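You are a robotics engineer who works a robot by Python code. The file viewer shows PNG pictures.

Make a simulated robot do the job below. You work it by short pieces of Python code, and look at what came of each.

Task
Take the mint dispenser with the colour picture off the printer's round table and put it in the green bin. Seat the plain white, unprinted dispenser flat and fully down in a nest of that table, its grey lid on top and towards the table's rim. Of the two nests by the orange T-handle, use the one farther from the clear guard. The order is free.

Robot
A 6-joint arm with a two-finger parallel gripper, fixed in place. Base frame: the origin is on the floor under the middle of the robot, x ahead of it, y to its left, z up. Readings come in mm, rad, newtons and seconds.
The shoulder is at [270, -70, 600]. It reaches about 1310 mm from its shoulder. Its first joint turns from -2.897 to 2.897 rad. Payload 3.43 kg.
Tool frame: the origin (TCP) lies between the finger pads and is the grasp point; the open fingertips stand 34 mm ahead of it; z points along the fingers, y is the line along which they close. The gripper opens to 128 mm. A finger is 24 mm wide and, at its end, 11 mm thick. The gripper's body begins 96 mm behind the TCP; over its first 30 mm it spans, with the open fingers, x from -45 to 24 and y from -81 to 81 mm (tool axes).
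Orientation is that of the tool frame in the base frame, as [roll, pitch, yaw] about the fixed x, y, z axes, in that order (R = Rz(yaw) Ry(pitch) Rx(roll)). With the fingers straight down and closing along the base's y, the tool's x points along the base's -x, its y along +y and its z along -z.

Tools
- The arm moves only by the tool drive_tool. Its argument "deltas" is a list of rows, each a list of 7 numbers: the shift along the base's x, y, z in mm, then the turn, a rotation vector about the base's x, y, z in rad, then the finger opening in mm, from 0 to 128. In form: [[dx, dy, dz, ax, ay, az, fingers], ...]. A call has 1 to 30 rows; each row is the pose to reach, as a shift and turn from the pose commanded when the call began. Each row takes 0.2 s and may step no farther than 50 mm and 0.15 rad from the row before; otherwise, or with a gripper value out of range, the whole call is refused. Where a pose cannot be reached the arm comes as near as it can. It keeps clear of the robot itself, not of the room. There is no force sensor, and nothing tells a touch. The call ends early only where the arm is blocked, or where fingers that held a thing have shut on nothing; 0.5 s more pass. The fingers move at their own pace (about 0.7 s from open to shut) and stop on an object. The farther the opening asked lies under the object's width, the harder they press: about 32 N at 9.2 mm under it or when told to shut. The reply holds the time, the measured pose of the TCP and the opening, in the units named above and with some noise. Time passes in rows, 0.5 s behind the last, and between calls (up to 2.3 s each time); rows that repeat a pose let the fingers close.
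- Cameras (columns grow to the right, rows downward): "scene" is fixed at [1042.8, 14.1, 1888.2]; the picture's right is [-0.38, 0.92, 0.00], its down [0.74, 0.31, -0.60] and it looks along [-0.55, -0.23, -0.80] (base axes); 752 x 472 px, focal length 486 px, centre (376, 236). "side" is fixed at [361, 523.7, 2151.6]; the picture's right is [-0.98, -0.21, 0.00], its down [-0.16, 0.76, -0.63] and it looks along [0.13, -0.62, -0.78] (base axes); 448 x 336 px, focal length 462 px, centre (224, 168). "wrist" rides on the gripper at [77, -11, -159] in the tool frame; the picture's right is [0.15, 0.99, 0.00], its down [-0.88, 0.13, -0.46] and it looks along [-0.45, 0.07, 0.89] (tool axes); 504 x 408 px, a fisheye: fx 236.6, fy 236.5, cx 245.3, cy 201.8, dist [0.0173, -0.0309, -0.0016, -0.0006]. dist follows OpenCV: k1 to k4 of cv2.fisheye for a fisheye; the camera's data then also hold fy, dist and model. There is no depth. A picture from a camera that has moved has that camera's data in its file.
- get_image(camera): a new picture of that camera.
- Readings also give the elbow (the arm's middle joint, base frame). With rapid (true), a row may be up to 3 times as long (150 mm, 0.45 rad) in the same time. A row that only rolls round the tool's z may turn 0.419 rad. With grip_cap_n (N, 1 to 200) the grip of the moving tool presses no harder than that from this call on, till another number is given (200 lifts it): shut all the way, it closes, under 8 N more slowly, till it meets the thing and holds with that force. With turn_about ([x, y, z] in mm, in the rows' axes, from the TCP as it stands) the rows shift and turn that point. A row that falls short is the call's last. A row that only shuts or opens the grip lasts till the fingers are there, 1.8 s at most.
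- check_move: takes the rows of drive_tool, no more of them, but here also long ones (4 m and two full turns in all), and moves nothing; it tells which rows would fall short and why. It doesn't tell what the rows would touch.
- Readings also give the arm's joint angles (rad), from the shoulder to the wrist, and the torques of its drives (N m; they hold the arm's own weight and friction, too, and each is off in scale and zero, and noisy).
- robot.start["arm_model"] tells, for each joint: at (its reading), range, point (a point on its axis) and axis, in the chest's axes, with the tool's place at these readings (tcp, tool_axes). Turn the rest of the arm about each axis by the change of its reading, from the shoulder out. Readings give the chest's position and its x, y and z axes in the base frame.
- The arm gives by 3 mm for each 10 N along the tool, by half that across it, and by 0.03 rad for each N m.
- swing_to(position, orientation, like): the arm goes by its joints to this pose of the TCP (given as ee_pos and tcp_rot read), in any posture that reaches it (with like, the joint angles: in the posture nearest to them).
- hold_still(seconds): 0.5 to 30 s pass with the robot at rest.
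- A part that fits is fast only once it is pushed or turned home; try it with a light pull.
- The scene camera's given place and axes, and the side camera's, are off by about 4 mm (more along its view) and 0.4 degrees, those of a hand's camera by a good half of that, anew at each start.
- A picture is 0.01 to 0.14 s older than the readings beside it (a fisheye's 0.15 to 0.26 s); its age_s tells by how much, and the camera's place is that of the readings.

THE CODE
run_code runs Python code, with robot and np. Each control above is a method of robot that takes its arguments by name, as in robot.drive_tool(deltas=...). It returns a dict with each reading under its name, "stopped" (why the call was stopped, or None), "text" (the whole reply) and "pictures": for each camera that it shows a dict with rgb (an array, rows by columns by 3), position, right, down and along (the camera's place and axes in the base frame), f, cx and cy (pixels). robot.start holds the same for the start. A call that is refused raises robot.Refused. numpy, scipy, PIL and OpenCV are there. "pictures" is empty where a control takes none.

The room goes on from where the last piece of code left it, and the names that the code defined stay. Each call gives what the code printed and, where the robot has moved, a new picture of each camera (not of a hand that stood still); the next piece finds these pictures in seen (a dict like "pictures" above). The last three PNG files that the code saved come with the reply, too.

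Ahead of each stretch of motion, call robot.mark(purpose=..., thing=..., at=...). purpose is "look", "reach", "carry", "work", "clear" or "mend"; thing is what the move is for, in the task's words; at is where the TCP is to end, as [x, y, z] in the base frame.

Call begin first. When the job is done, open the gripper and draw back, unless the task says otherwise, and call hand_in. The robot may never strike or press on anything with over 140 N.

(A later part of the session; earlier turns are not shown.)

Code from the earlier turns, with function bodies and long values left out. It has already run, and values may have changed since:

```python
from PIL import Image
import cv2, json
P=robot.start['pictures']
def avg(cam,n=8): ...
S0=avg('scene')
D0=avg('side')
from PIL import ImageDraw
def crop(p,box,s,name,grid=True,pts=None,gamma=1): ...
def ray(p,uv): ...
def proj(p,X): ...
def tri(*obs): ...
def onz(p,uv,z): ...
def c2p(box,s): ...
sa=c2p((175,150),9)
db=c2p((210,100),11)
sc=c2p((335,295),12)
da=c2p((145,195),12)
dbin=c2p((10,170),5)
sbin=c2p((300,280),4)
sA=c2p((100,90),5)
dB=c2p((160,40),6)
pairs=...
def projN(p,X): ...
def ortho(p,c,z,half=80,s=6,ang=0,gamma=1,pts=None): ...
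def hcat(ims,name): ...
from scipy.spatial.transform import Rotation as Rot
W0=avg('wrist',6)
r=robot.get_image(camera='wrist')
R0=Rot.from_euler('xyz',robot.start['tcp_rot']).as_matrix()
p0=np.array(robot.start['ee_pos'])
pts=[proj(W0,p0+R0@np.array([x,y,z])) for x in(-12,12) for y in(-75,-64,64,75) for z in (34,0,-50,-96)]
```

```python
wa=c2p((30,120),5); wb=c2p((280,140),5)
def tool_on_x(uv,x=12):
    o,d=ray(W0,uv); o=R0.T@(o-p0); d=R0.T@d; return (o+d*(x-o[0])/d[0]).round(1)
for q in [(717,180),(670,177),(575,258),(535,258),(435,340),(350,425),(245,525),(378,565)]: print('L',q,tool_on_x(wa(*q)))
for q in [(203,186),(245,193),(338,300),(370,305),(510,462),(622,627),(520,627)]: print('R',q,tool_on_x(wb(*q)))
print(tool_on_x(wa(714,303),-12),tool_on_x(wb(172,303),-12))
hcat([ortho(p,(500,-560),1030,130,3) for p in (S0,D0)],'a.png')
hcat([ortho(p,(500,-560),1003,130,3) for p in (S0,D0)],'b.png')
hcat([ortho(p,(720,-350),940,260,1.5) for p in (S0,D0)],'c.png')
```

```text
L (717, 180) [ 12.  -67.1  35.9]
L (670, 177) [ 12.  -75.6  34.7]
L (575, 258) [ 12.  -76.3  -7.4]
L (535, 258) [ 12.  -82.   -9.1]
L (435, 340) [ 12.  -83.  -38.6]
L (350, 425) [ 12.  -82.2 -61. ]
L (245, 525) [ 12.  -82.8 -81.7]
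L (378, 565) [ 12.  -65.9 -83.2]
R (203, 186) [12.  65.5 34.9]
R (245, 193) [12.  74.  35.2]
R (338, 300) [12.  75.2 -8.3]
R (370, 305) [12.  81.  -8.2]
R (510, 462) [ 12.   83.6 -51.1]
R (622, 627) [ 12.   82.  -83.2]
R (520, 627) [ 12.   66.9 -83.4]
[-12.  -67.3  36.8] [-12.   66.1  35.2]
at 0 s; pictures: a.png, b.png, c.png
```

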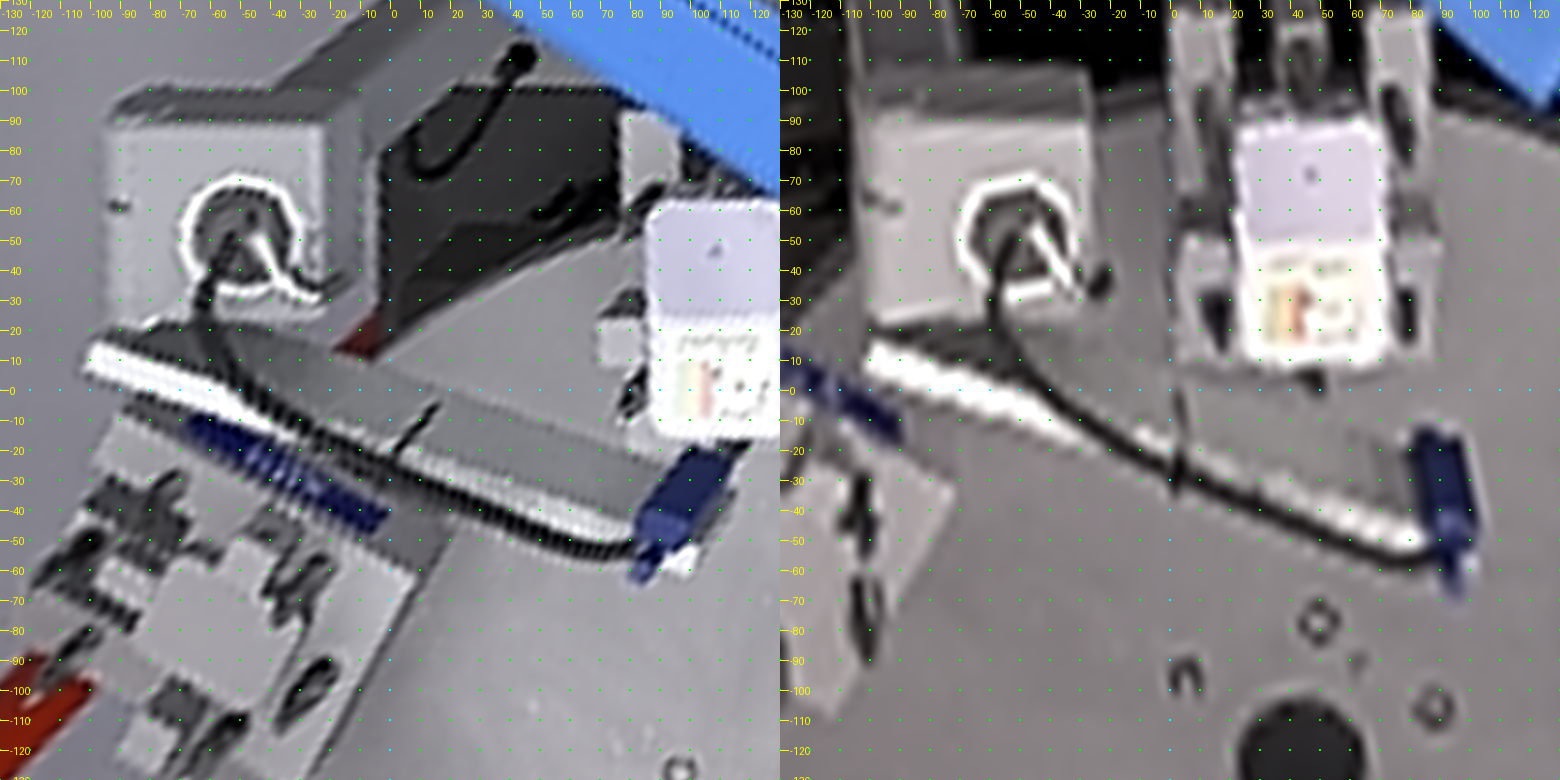

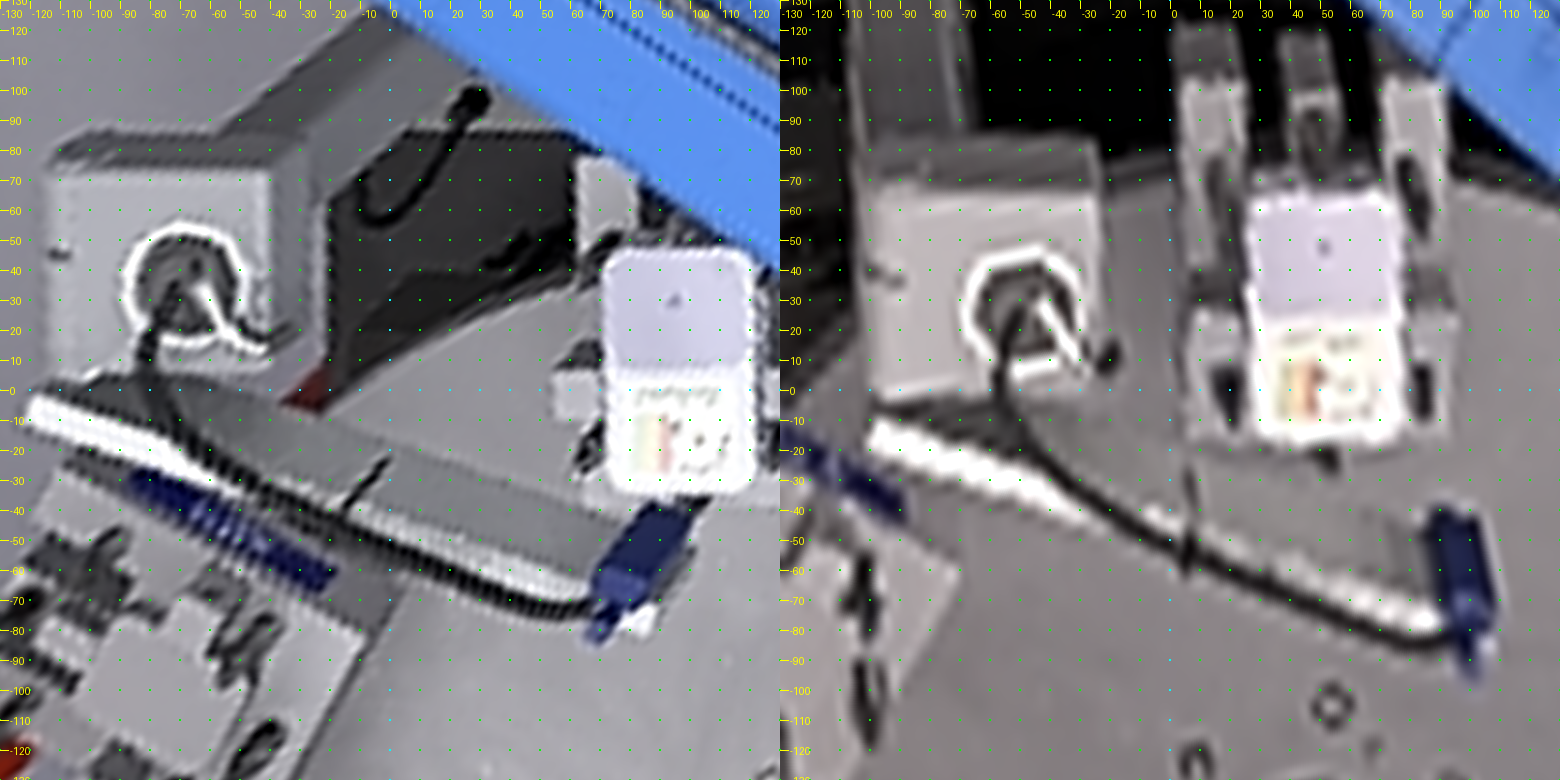

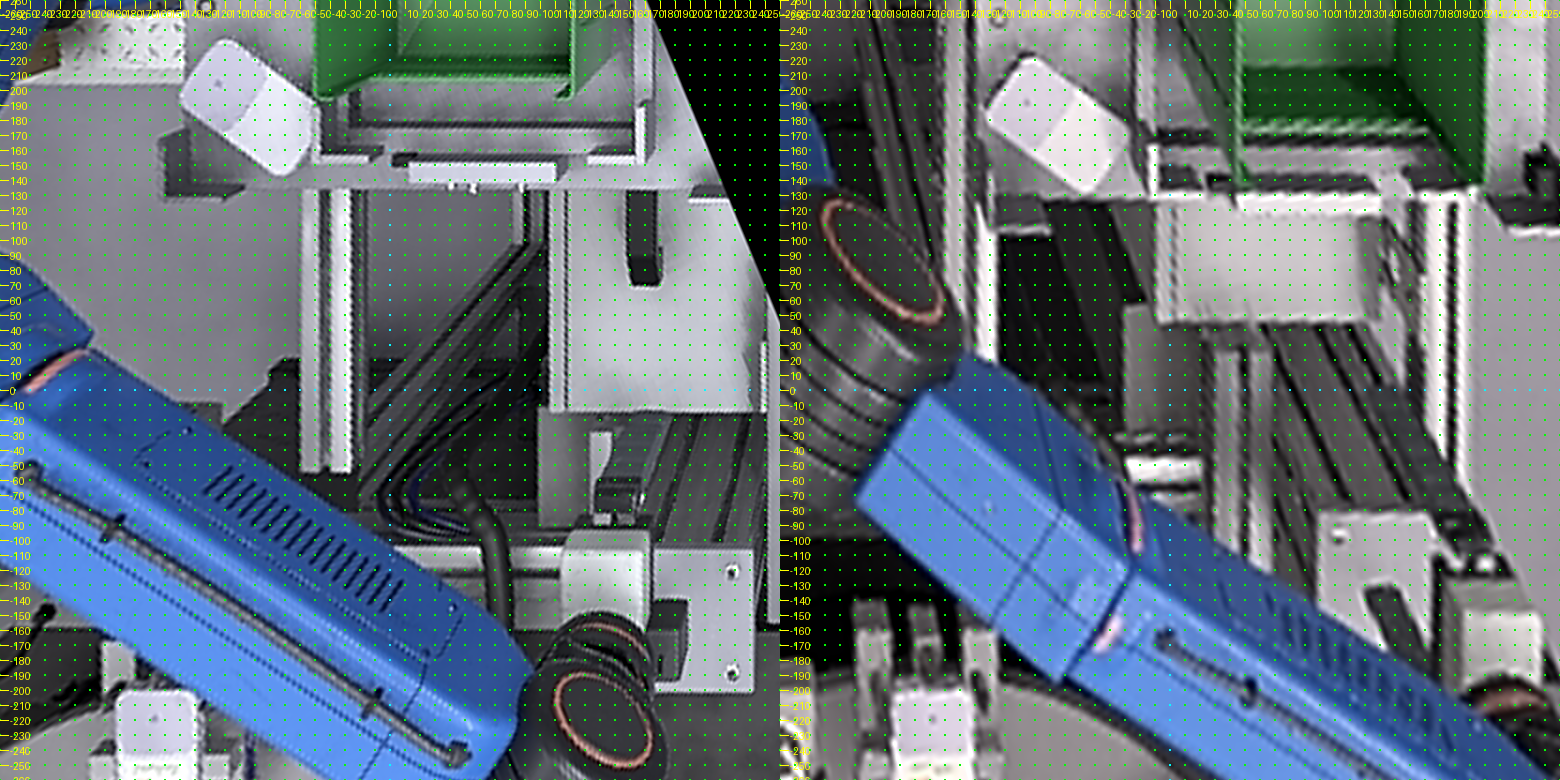

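```python
from scipy.interpolate import CubicSpline, PchipInterpolator
cmd={'p':p0.copy(),'R':R0.copy(),'g':128.}
def Rtool(az_deg,tilt_deg=0):
    a=np.radians(az_deg);t=np.radians(tilt_deg)
    e=np.array([np.cos(a),np.sin(a),0]);up=np.array([0,0,1.])
    x=e*np.cos(t)-up*np.sin(t); z=-e*np.sin(t)-up*np.cos(t)
    return np.stack([x,np.cross(z,x),z],1)
def plan(wps,R1=None,g1=None,v=42,w=.12,rspan=(0,1),gspan=(0,1),nmin=2):
    pts=np.array([cmd['p']]+[np.array(q,float) for q in wps])
    L=np.r_[0,np.cumsum(np.linalg.norm(np.diff(pts,axis=0),axis=1)+1e-6)]
    sp=PchipInterpolator(L,pts); q=sp(np.linspace(0,L[-1],600))
    A=np.r_[0,np.cumsum(np.linalg.norm(np.diff(q,axis=0),axis=1)+1e-9)]
    R1=cmd['R'] if R1 is None else R1; g1=cmd['g'] if g1 is None else g1
    rv=Rot.from_matrix(R1@cmd['R'].T).as_rotvec()
    for n in range(nmin,61):
        t=np.arange(1,n+1)/n; a=.25
        s=np.where(t<a,t*t/(2*a),np.where(t>1-a,1-a-(1-t)**2/(2*a),t-a/2))/(1-a)
        Pp=np.stack([np.interp(s*A[-1],A,q[:,i]) for i in range(3)],1)-cmd['p']
        fr=np.clip((s-rspan[0])/(rspan[1]-rspan[0]),0,1); fg=np.clip((s-gspan[0])/(gspan[1]-gspan[0]),0,1)
        rows=np.c_[Pp,fr[:,None]*rv,cmd['g']+(g1-cmd['g'])*fg]
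        dd=np.diff(np.vstack([np.zeros(6),rows[:,:6]]),axis=0)
        if np.linalg.norm(dd[:,:3],axis=1).max()<=v and np.linalg.norm(dd[:,3:],axis=1).max()<=w: break
    return rows
log=[]
def go(rows,**kw):
    rows=np.array(rows,float)
    r=robot.drive_tool(deltas=rows.tolist(),**kw)
    cmd['p']=cmd['p']+rows[-1,:3]; cmd['R']=Rot.from_rotvec(rows[-1,3:6]).as_matrix()@cmd['R']; cmd['g']=rows[-1,6]
    Rm=Rot.from_euler('xyz',r['tcp_rot']).as_matrix()
    print('stopped',r['stopped'],'t',r['time_s'],'pos',r['ee_pos'],'cmd',cmd['p'].round(1),'rot err',Rot.from_matrix(Rm@cmd['R'].T).as_rotvec().round(4),'grip',r['gripper_width'])
    print('q',r['joint angles'],'tau',r['joint torques'],'elbow',r['elbow'])
    log.append((r,dict(cmd))); return r
Rg=Rtool(90,14)
pre=np.array([562,-556,995])-34*Rg[:,2]
rows=plan([(800,-465,1000),(640,-495,1048),pre],Rg,62,rspan=(0.03,.92),gspan=(.1,.7))
print(len(rows)); print((rows[:,:3]+cmd['p']).round(0))
print(robot.check_move(deltas=rows.tolist())['text'])
print('plate',tri((S0,(122,408)),(W0,(205,222))), 'hose',onz(W0,(150,36),850),onz(S0,(215,348),850))
print('scanner',tri((S0,(625,118)),(D0,(377,336))))
```

```text
20
[[ 876. -462.  928.]
 [ 872. -462.  934.]
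 [ 864. -462.  944.]
 [ 852. -463.  957.]
 [ 837. -463.  973.]
 [ 817. -464.  989.]
 [ 796. -465. 1002.]
 [ 773. -467. 1013.]
 [ 750. -470. 1022.]
 [ 727. -474. 1031.]
 [ 703. -479. 1038.]
 [ 679. -484. 1044.]
 [ 655. -490. 1047.]
 [ 631. -498. 1048.]
 [ 609. -510. 1045.]
 [ 591. -523. 1040.]
 [ 578. -534. 1035.]
 [ 569. -541. 1031.]
 [ 564. -546. 1029.]
 [ 562. -548. 1028.]]
every row is in reach
plate (array([ 940.3, -523.4,  918.6]), [38.3, 38.3]) hose [ 752.98535181 -577.37145492  850.        ] [ 763.16079129 -497.49527296  850.        ]
scanner (array([ 142.9,  169.8, 1257.8]), [11.4, 11.4])
at 0 s; pictures: scene, wrist, side
```

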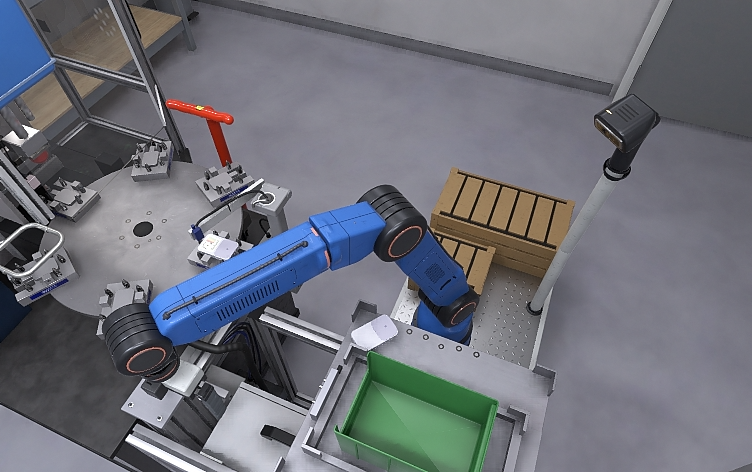

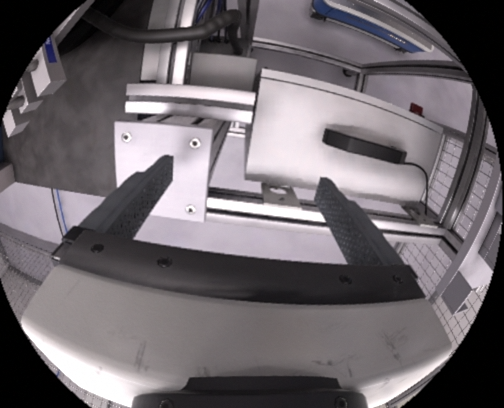

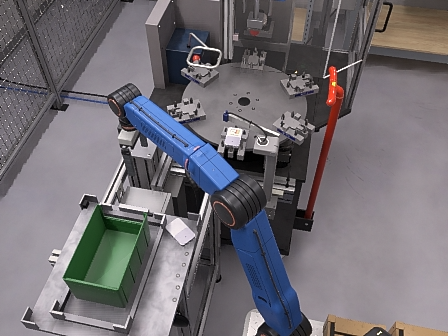

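```python
print('screw',tri((S0,(160,418.5)),(W0,(190,209))))
dc=c2p((95,75),9)
print('screw2',tri((D0,dc(485,718)),(W0,(194.5,143))))
for z in (760,800,840):
    hcat([ortho(p,(770,-480),z,140,1.9,gamma=.7) for p in (S0,D0,W0)],f'o{z}.png')
```

```text
screw (array([ 939.8, -517.2,  849.3]), [1.7, 1.7])
screw2 (array([ 863.8, -516.6,  855.4]), [2.6, 2.6])
at 0 s; pictures: o760.png, o800.png, o840.png
```

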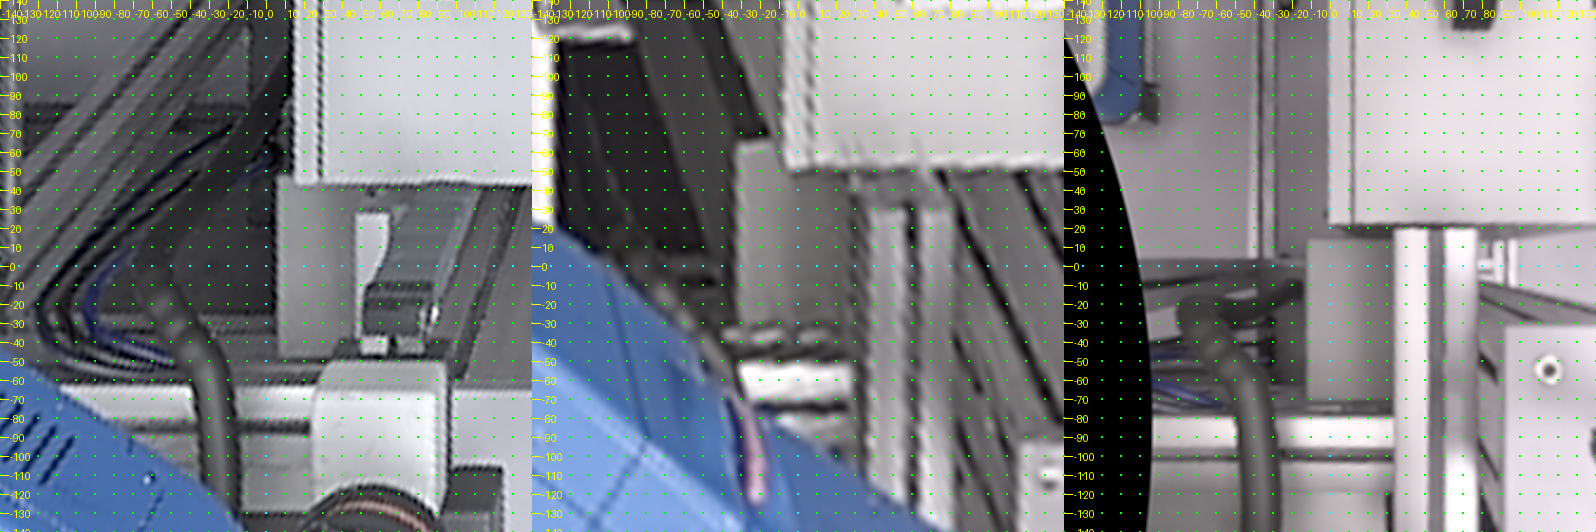

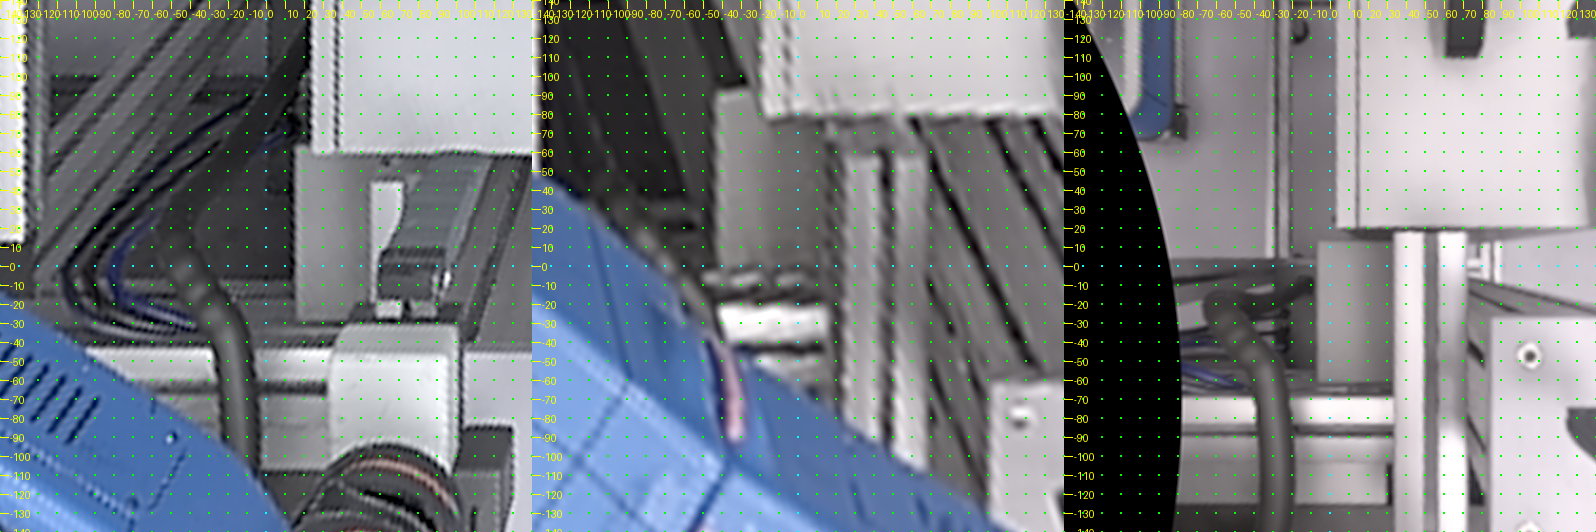

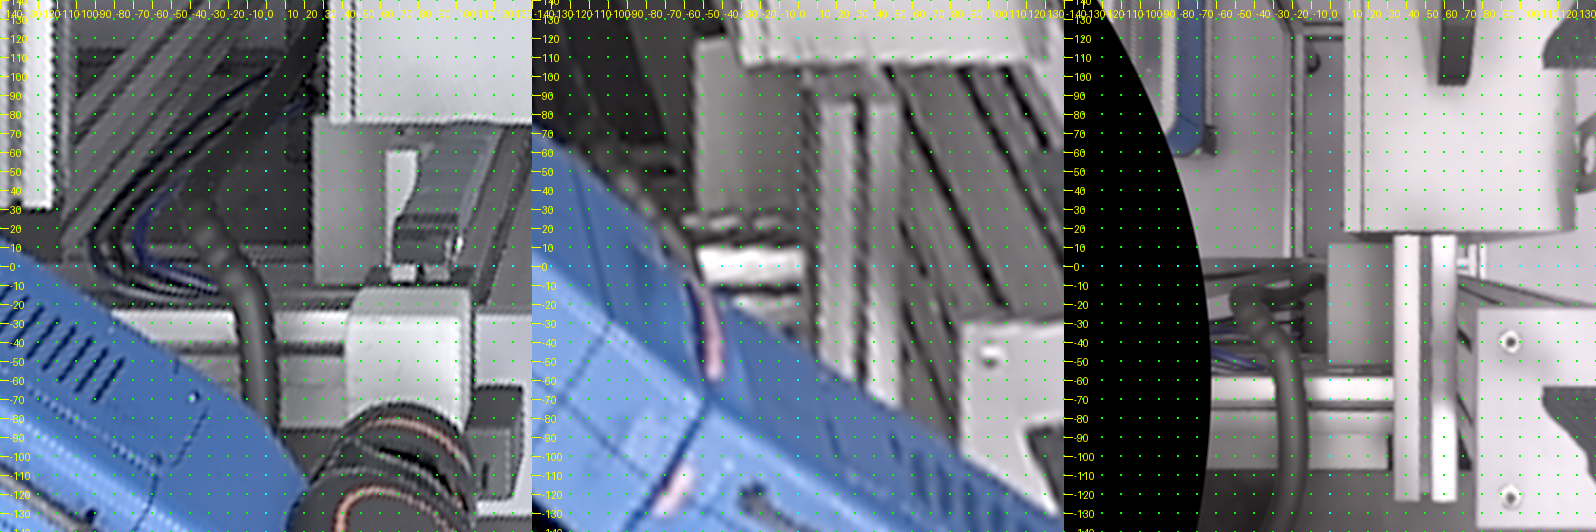

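```python
robot.mark(purpose='reach',thing='mint dispenser with the colour picture',at=[562,-574,960])
r=go(rows)
W1=avg('wrist',8); S1=avg('scene',6); D1=avg('side',6)
crop(W1,(150,90,350,290),6,'a.png')
```

```text
stopped None t 5.0 pos [561.3, -548.1, 1030.0] cmd [ 562.  -547.8 1028. ] rot err [ 0.0003  0.0045 -0.0019] grip 61.7
q [0.96, -0.03, 0.0, 1.48, -0.141, 1.491, 0.607] tau [1.93, -16.06, -0.37, -13.22, -0.82, -0.62, -0.37] elbow [285.7, -95.3, 1172.9]
at 5 s; pictures: scene, wrist, side, a.png
```

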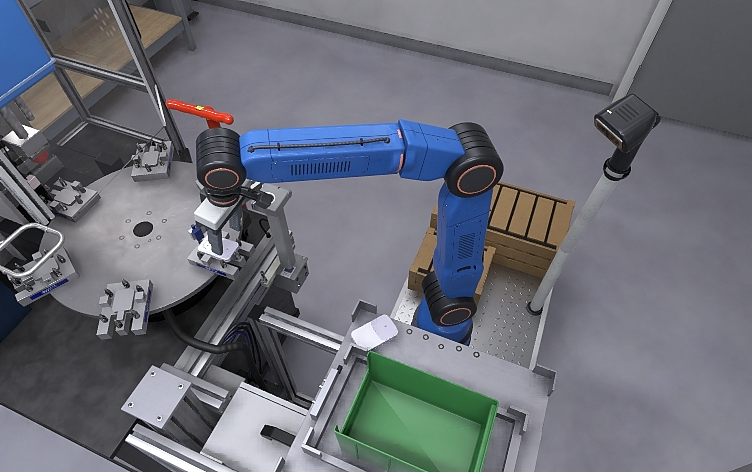

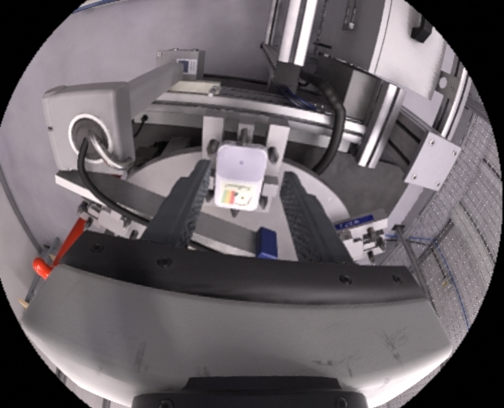

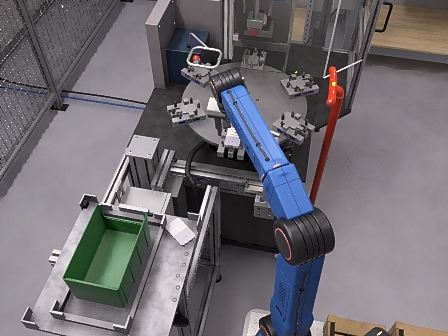

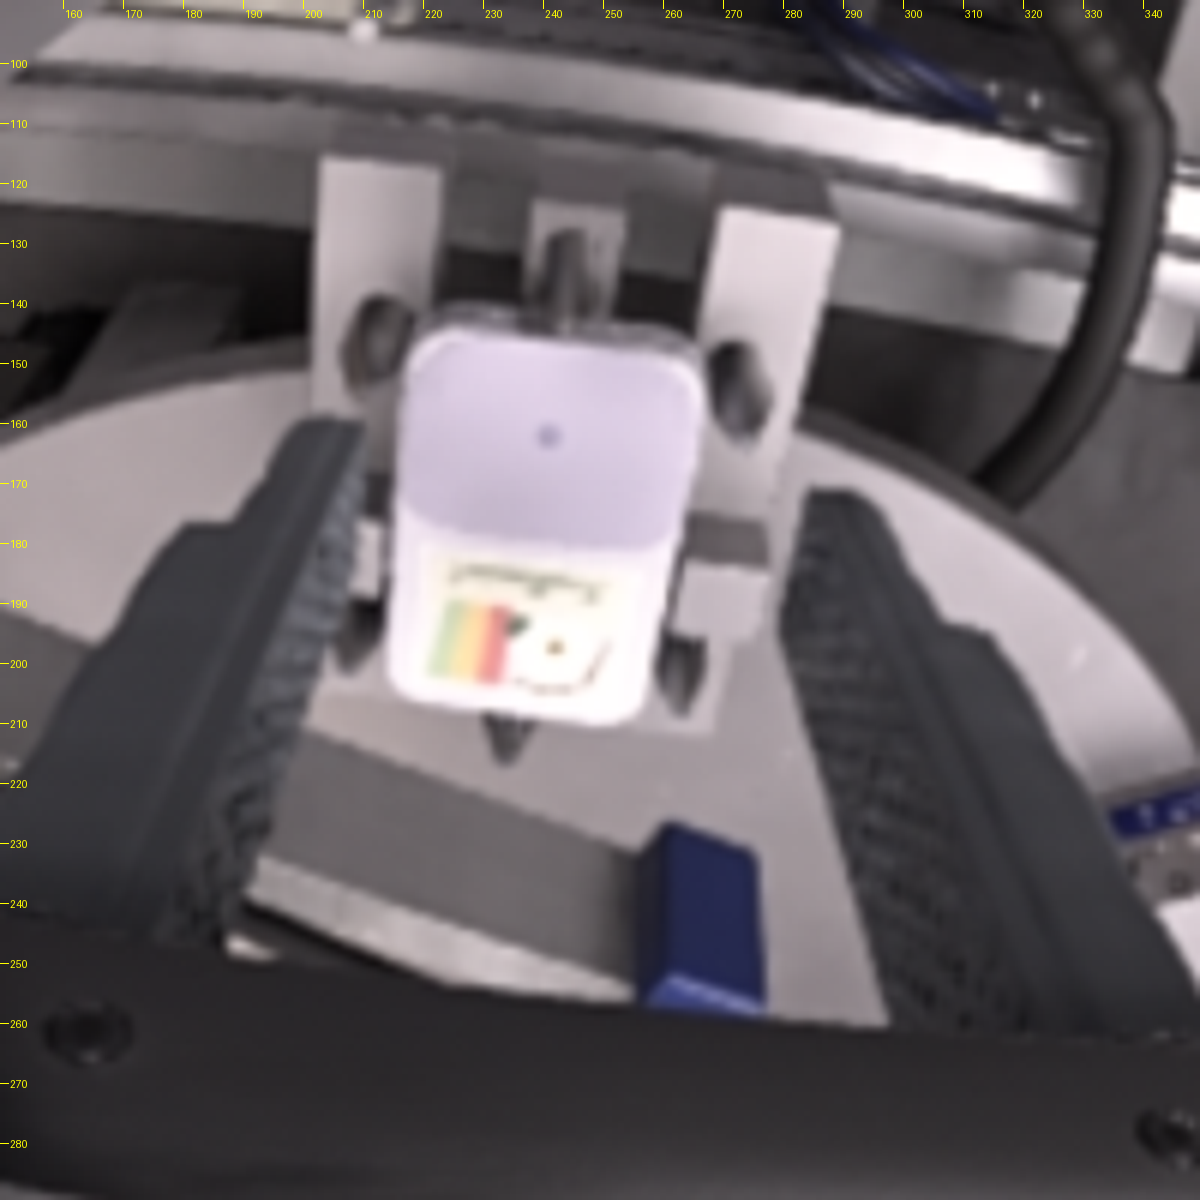

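```python
def avg(cam,n=8):
    ps=[robot.get_image(camera=cam)['pictures'][cam] for _ in range(n)]
    p=dict(ps[-1]); p['f32']=np.mean([q['rgb'].astype(float) for q in ps],0); p['rgb']=np.clip(p['f32']+.5,0,255).astype(np.uint8)
    if cam=='wrist':
        print('pos sd',np.std([q['position'] for q in ps],0).round(2),'along sd',np.std([q['along'] for q in ps],0).round(4))
        for k in('position','right','down','along'): p[k]=np.mean([q[k] for q in ps],0)
    return p
W1=avg('wrist',12)
def camR(p): return np.stack([p['right'],p['down'],p['along']],1)
def toolpose(r): return np.array(r['ee_pos']),Rot.from_euler('xyz',r['tcp_rot']).as_matrix()
for rr,w in ((robot.start,P['wrist']),(robot.start,W0),(r,W1)):
    p_,R_=toolpose(rr); print(R_.T@(w['position']-p_),(R_.T@camR(w)).round(4).T.ravel())
print(r['pictures'].keys())
hcat([ortho(p,(562,-590),939,70,5) for p in (W1,S0)],'a.png')
hcat([ortho(p,(562,-590),912,70,5) for p in (W1,S1)],'b.png')
crop(S1,(175,190,275,290),11,'c.png',gamma=.8)
```

```text
pos sd [0. 0. 0.] along sd [0. 0. 0.]
[  75.16652041  -11.48307307 -159.36719626] [ 0.1463  0.9892  0.0039 -0.8805  0.132  -0.4554 -0.451   0.0631  0.8903]
[  75.16652041  -11.48307307 -159.36719626] [ 0.1463  0.9892  0.0039 -0.8805  0.132  -0.4554 -0.451   0.0631  0.8903]
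[  76.8886575    -9.52746513 -160.48816703] [ 1.486e-01  9.889e-01 -8.000e-04 -8.802e-01  1.320e-01 -4.558e-01
 -4.507e-01  6.840e-02  8.901e-01]
dict_keys([])
at 5 s; pictures: a.png, b.png, c.png
```

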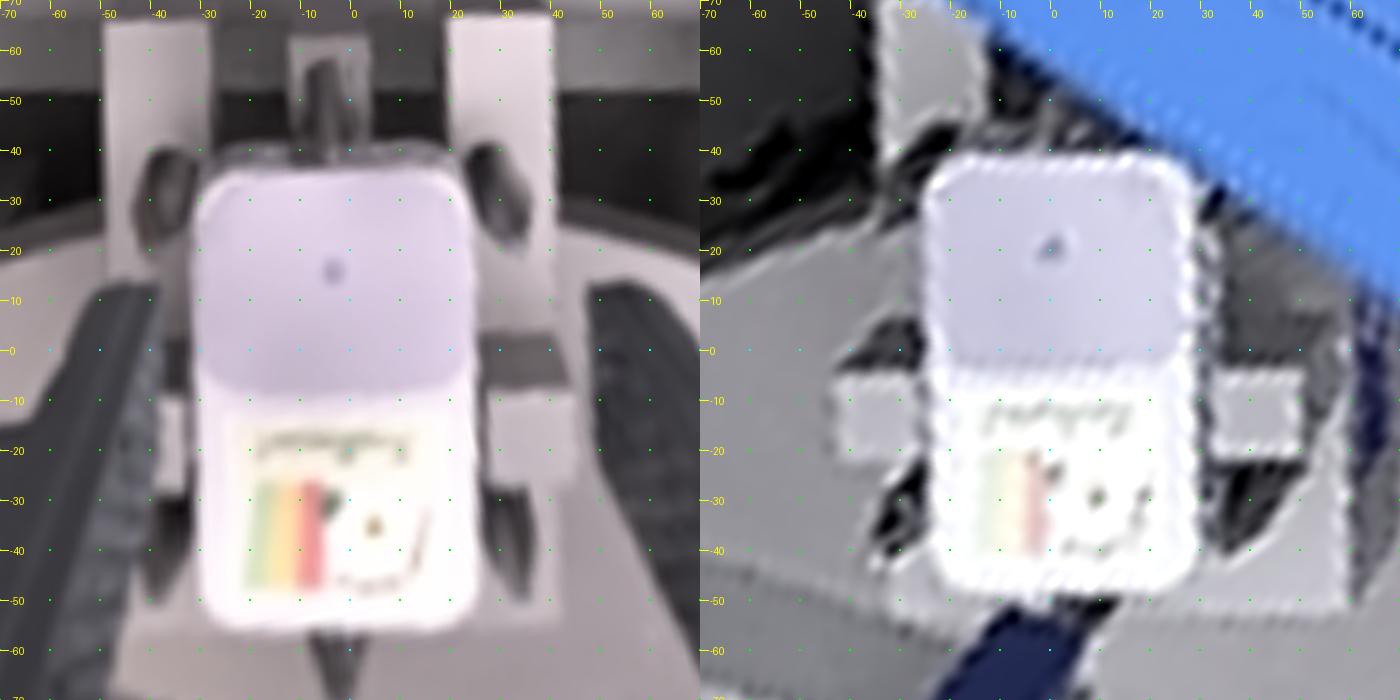

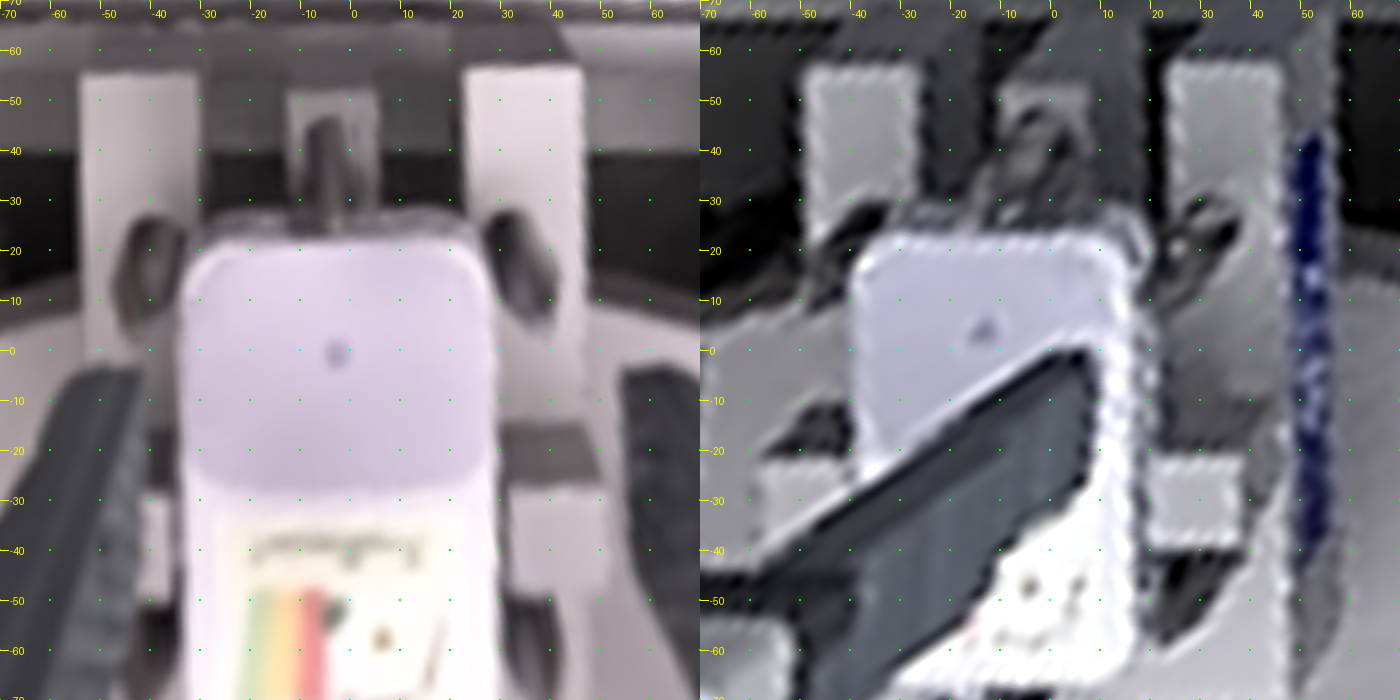

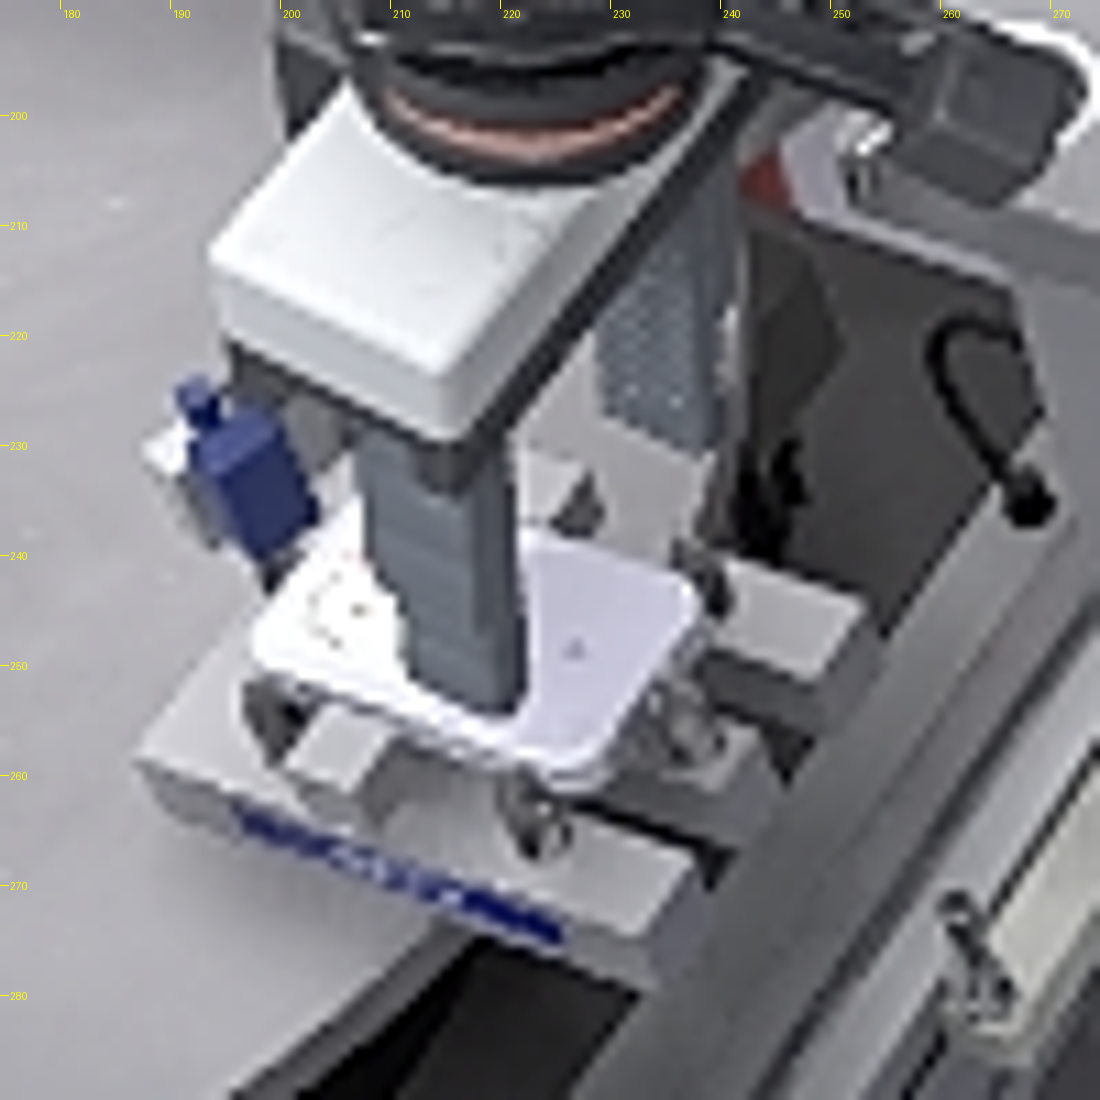

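```python
from scipy.optimize import least_squares
MT=np.array([77,-11,-159.]); MR=np.array([[.1469,.9891,0.0],[-.8807,.1309,-.4553],[-.4503,.0669,.8904]]).T
MR=Rot.from_matrix(MR).as_matrix()
def tool_from_cam(w):
    R=Rot.from_matrix(camR(w)).as_matrix()@MR.T; return w['position']-R@MT,R
for w,c in((W0,(p0,R0)),(W1,(cmd['p'],cmd['R']))):
    p_,R_=tool_from_cam(w); print(p_.round(1),c[0],Rot.from_matrix(R_@c[1].T).as_rotvec().round(4))
WT=dict(W0); WT.update(position=MT,right=MR[:,0],down=MR[:,1],along=MR[:,2])
w1=c2p((150,90),6)
print('tips128',[onz(WT,q,34).round(1) for q in (wa(717,180),wa(714,303),wb(203,186),wb(172,303))])
print('tips62',[onz(WT,q,34).round(1) for q in (w1(365,423),w1(353,570),w1(808,488),w1(778,632))])
crop(W1,(30,40,230,290),5,'a.png',gamma=.8)
crop(W1,(280,60,480,280),5,'b.png',gamma=.8)
crop(S1,(85,270,205,440),7,'c.png')
```

```text
[ 879.8 -463.4  926.4] [ 877.8 -462.3  926. ] [-0.0038 -0.0007 -0.0007]
[ 563.  -547.9 1031.5] [ 562.         -547.77465555 1027.99005469] [-0.0002  0.004  -0.0001]
tips128 [array([ 14.7, -65.2,  34. ]), array([ -8.5, -65. ,  34. ]), array([14.4, 66.3, 34. ]), array([-9.4, 66.9, 34. ])]
tips62 [array([ 14.7, -31.9,  34. ]), array([ -8.3, -31.6,  34. ]), array([14.3, 32.5, 34. ]), array([-9.1, 32.9, 34. ])]
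at 5 s; pictures: a.png, b.png, c.png
```

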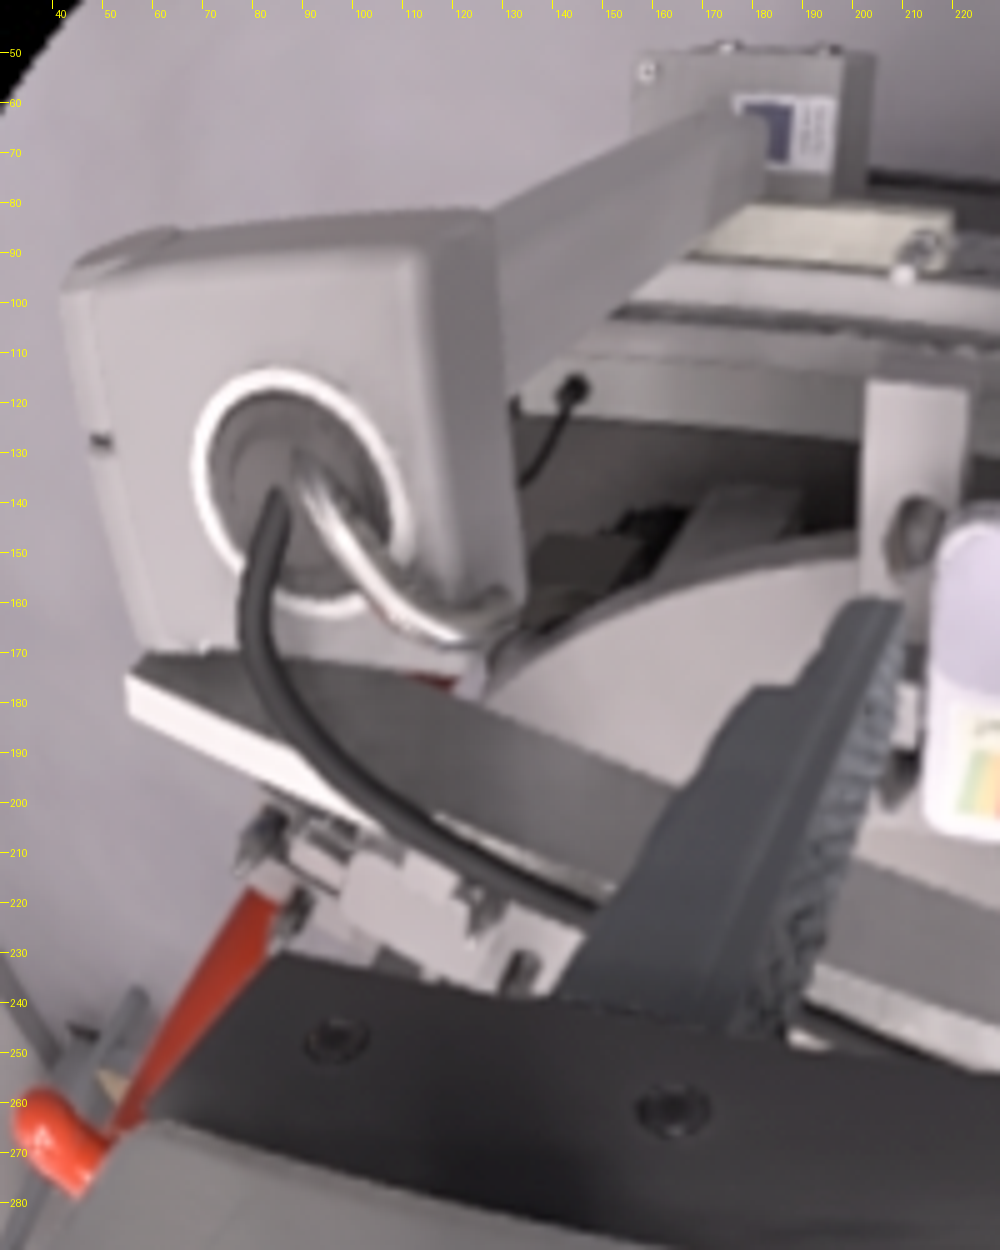

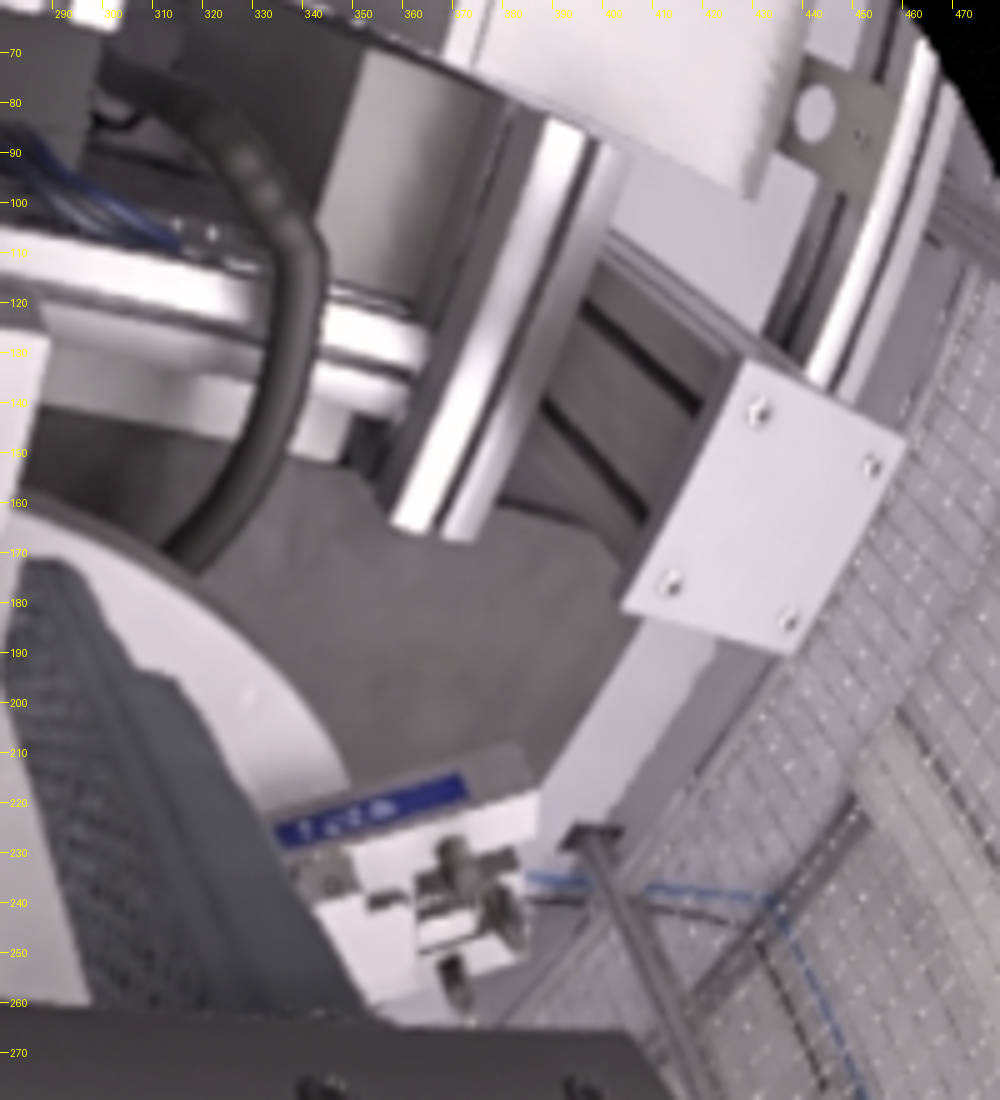

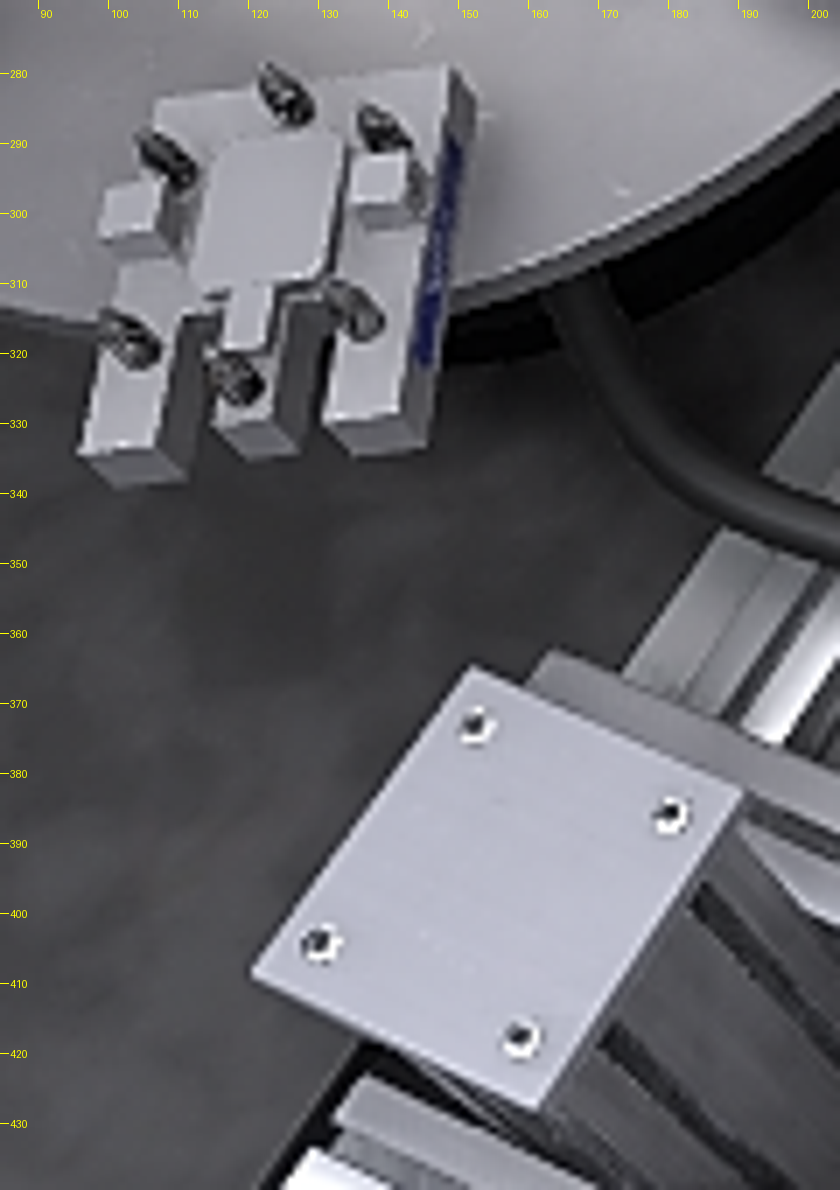

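```python
crop(D1,(120,90,260,170),9,'a.png')
crop(W0,(105,75,265,235),6,'b.png')
```

```text
at 5 s; pictures: a.png, b.png
```

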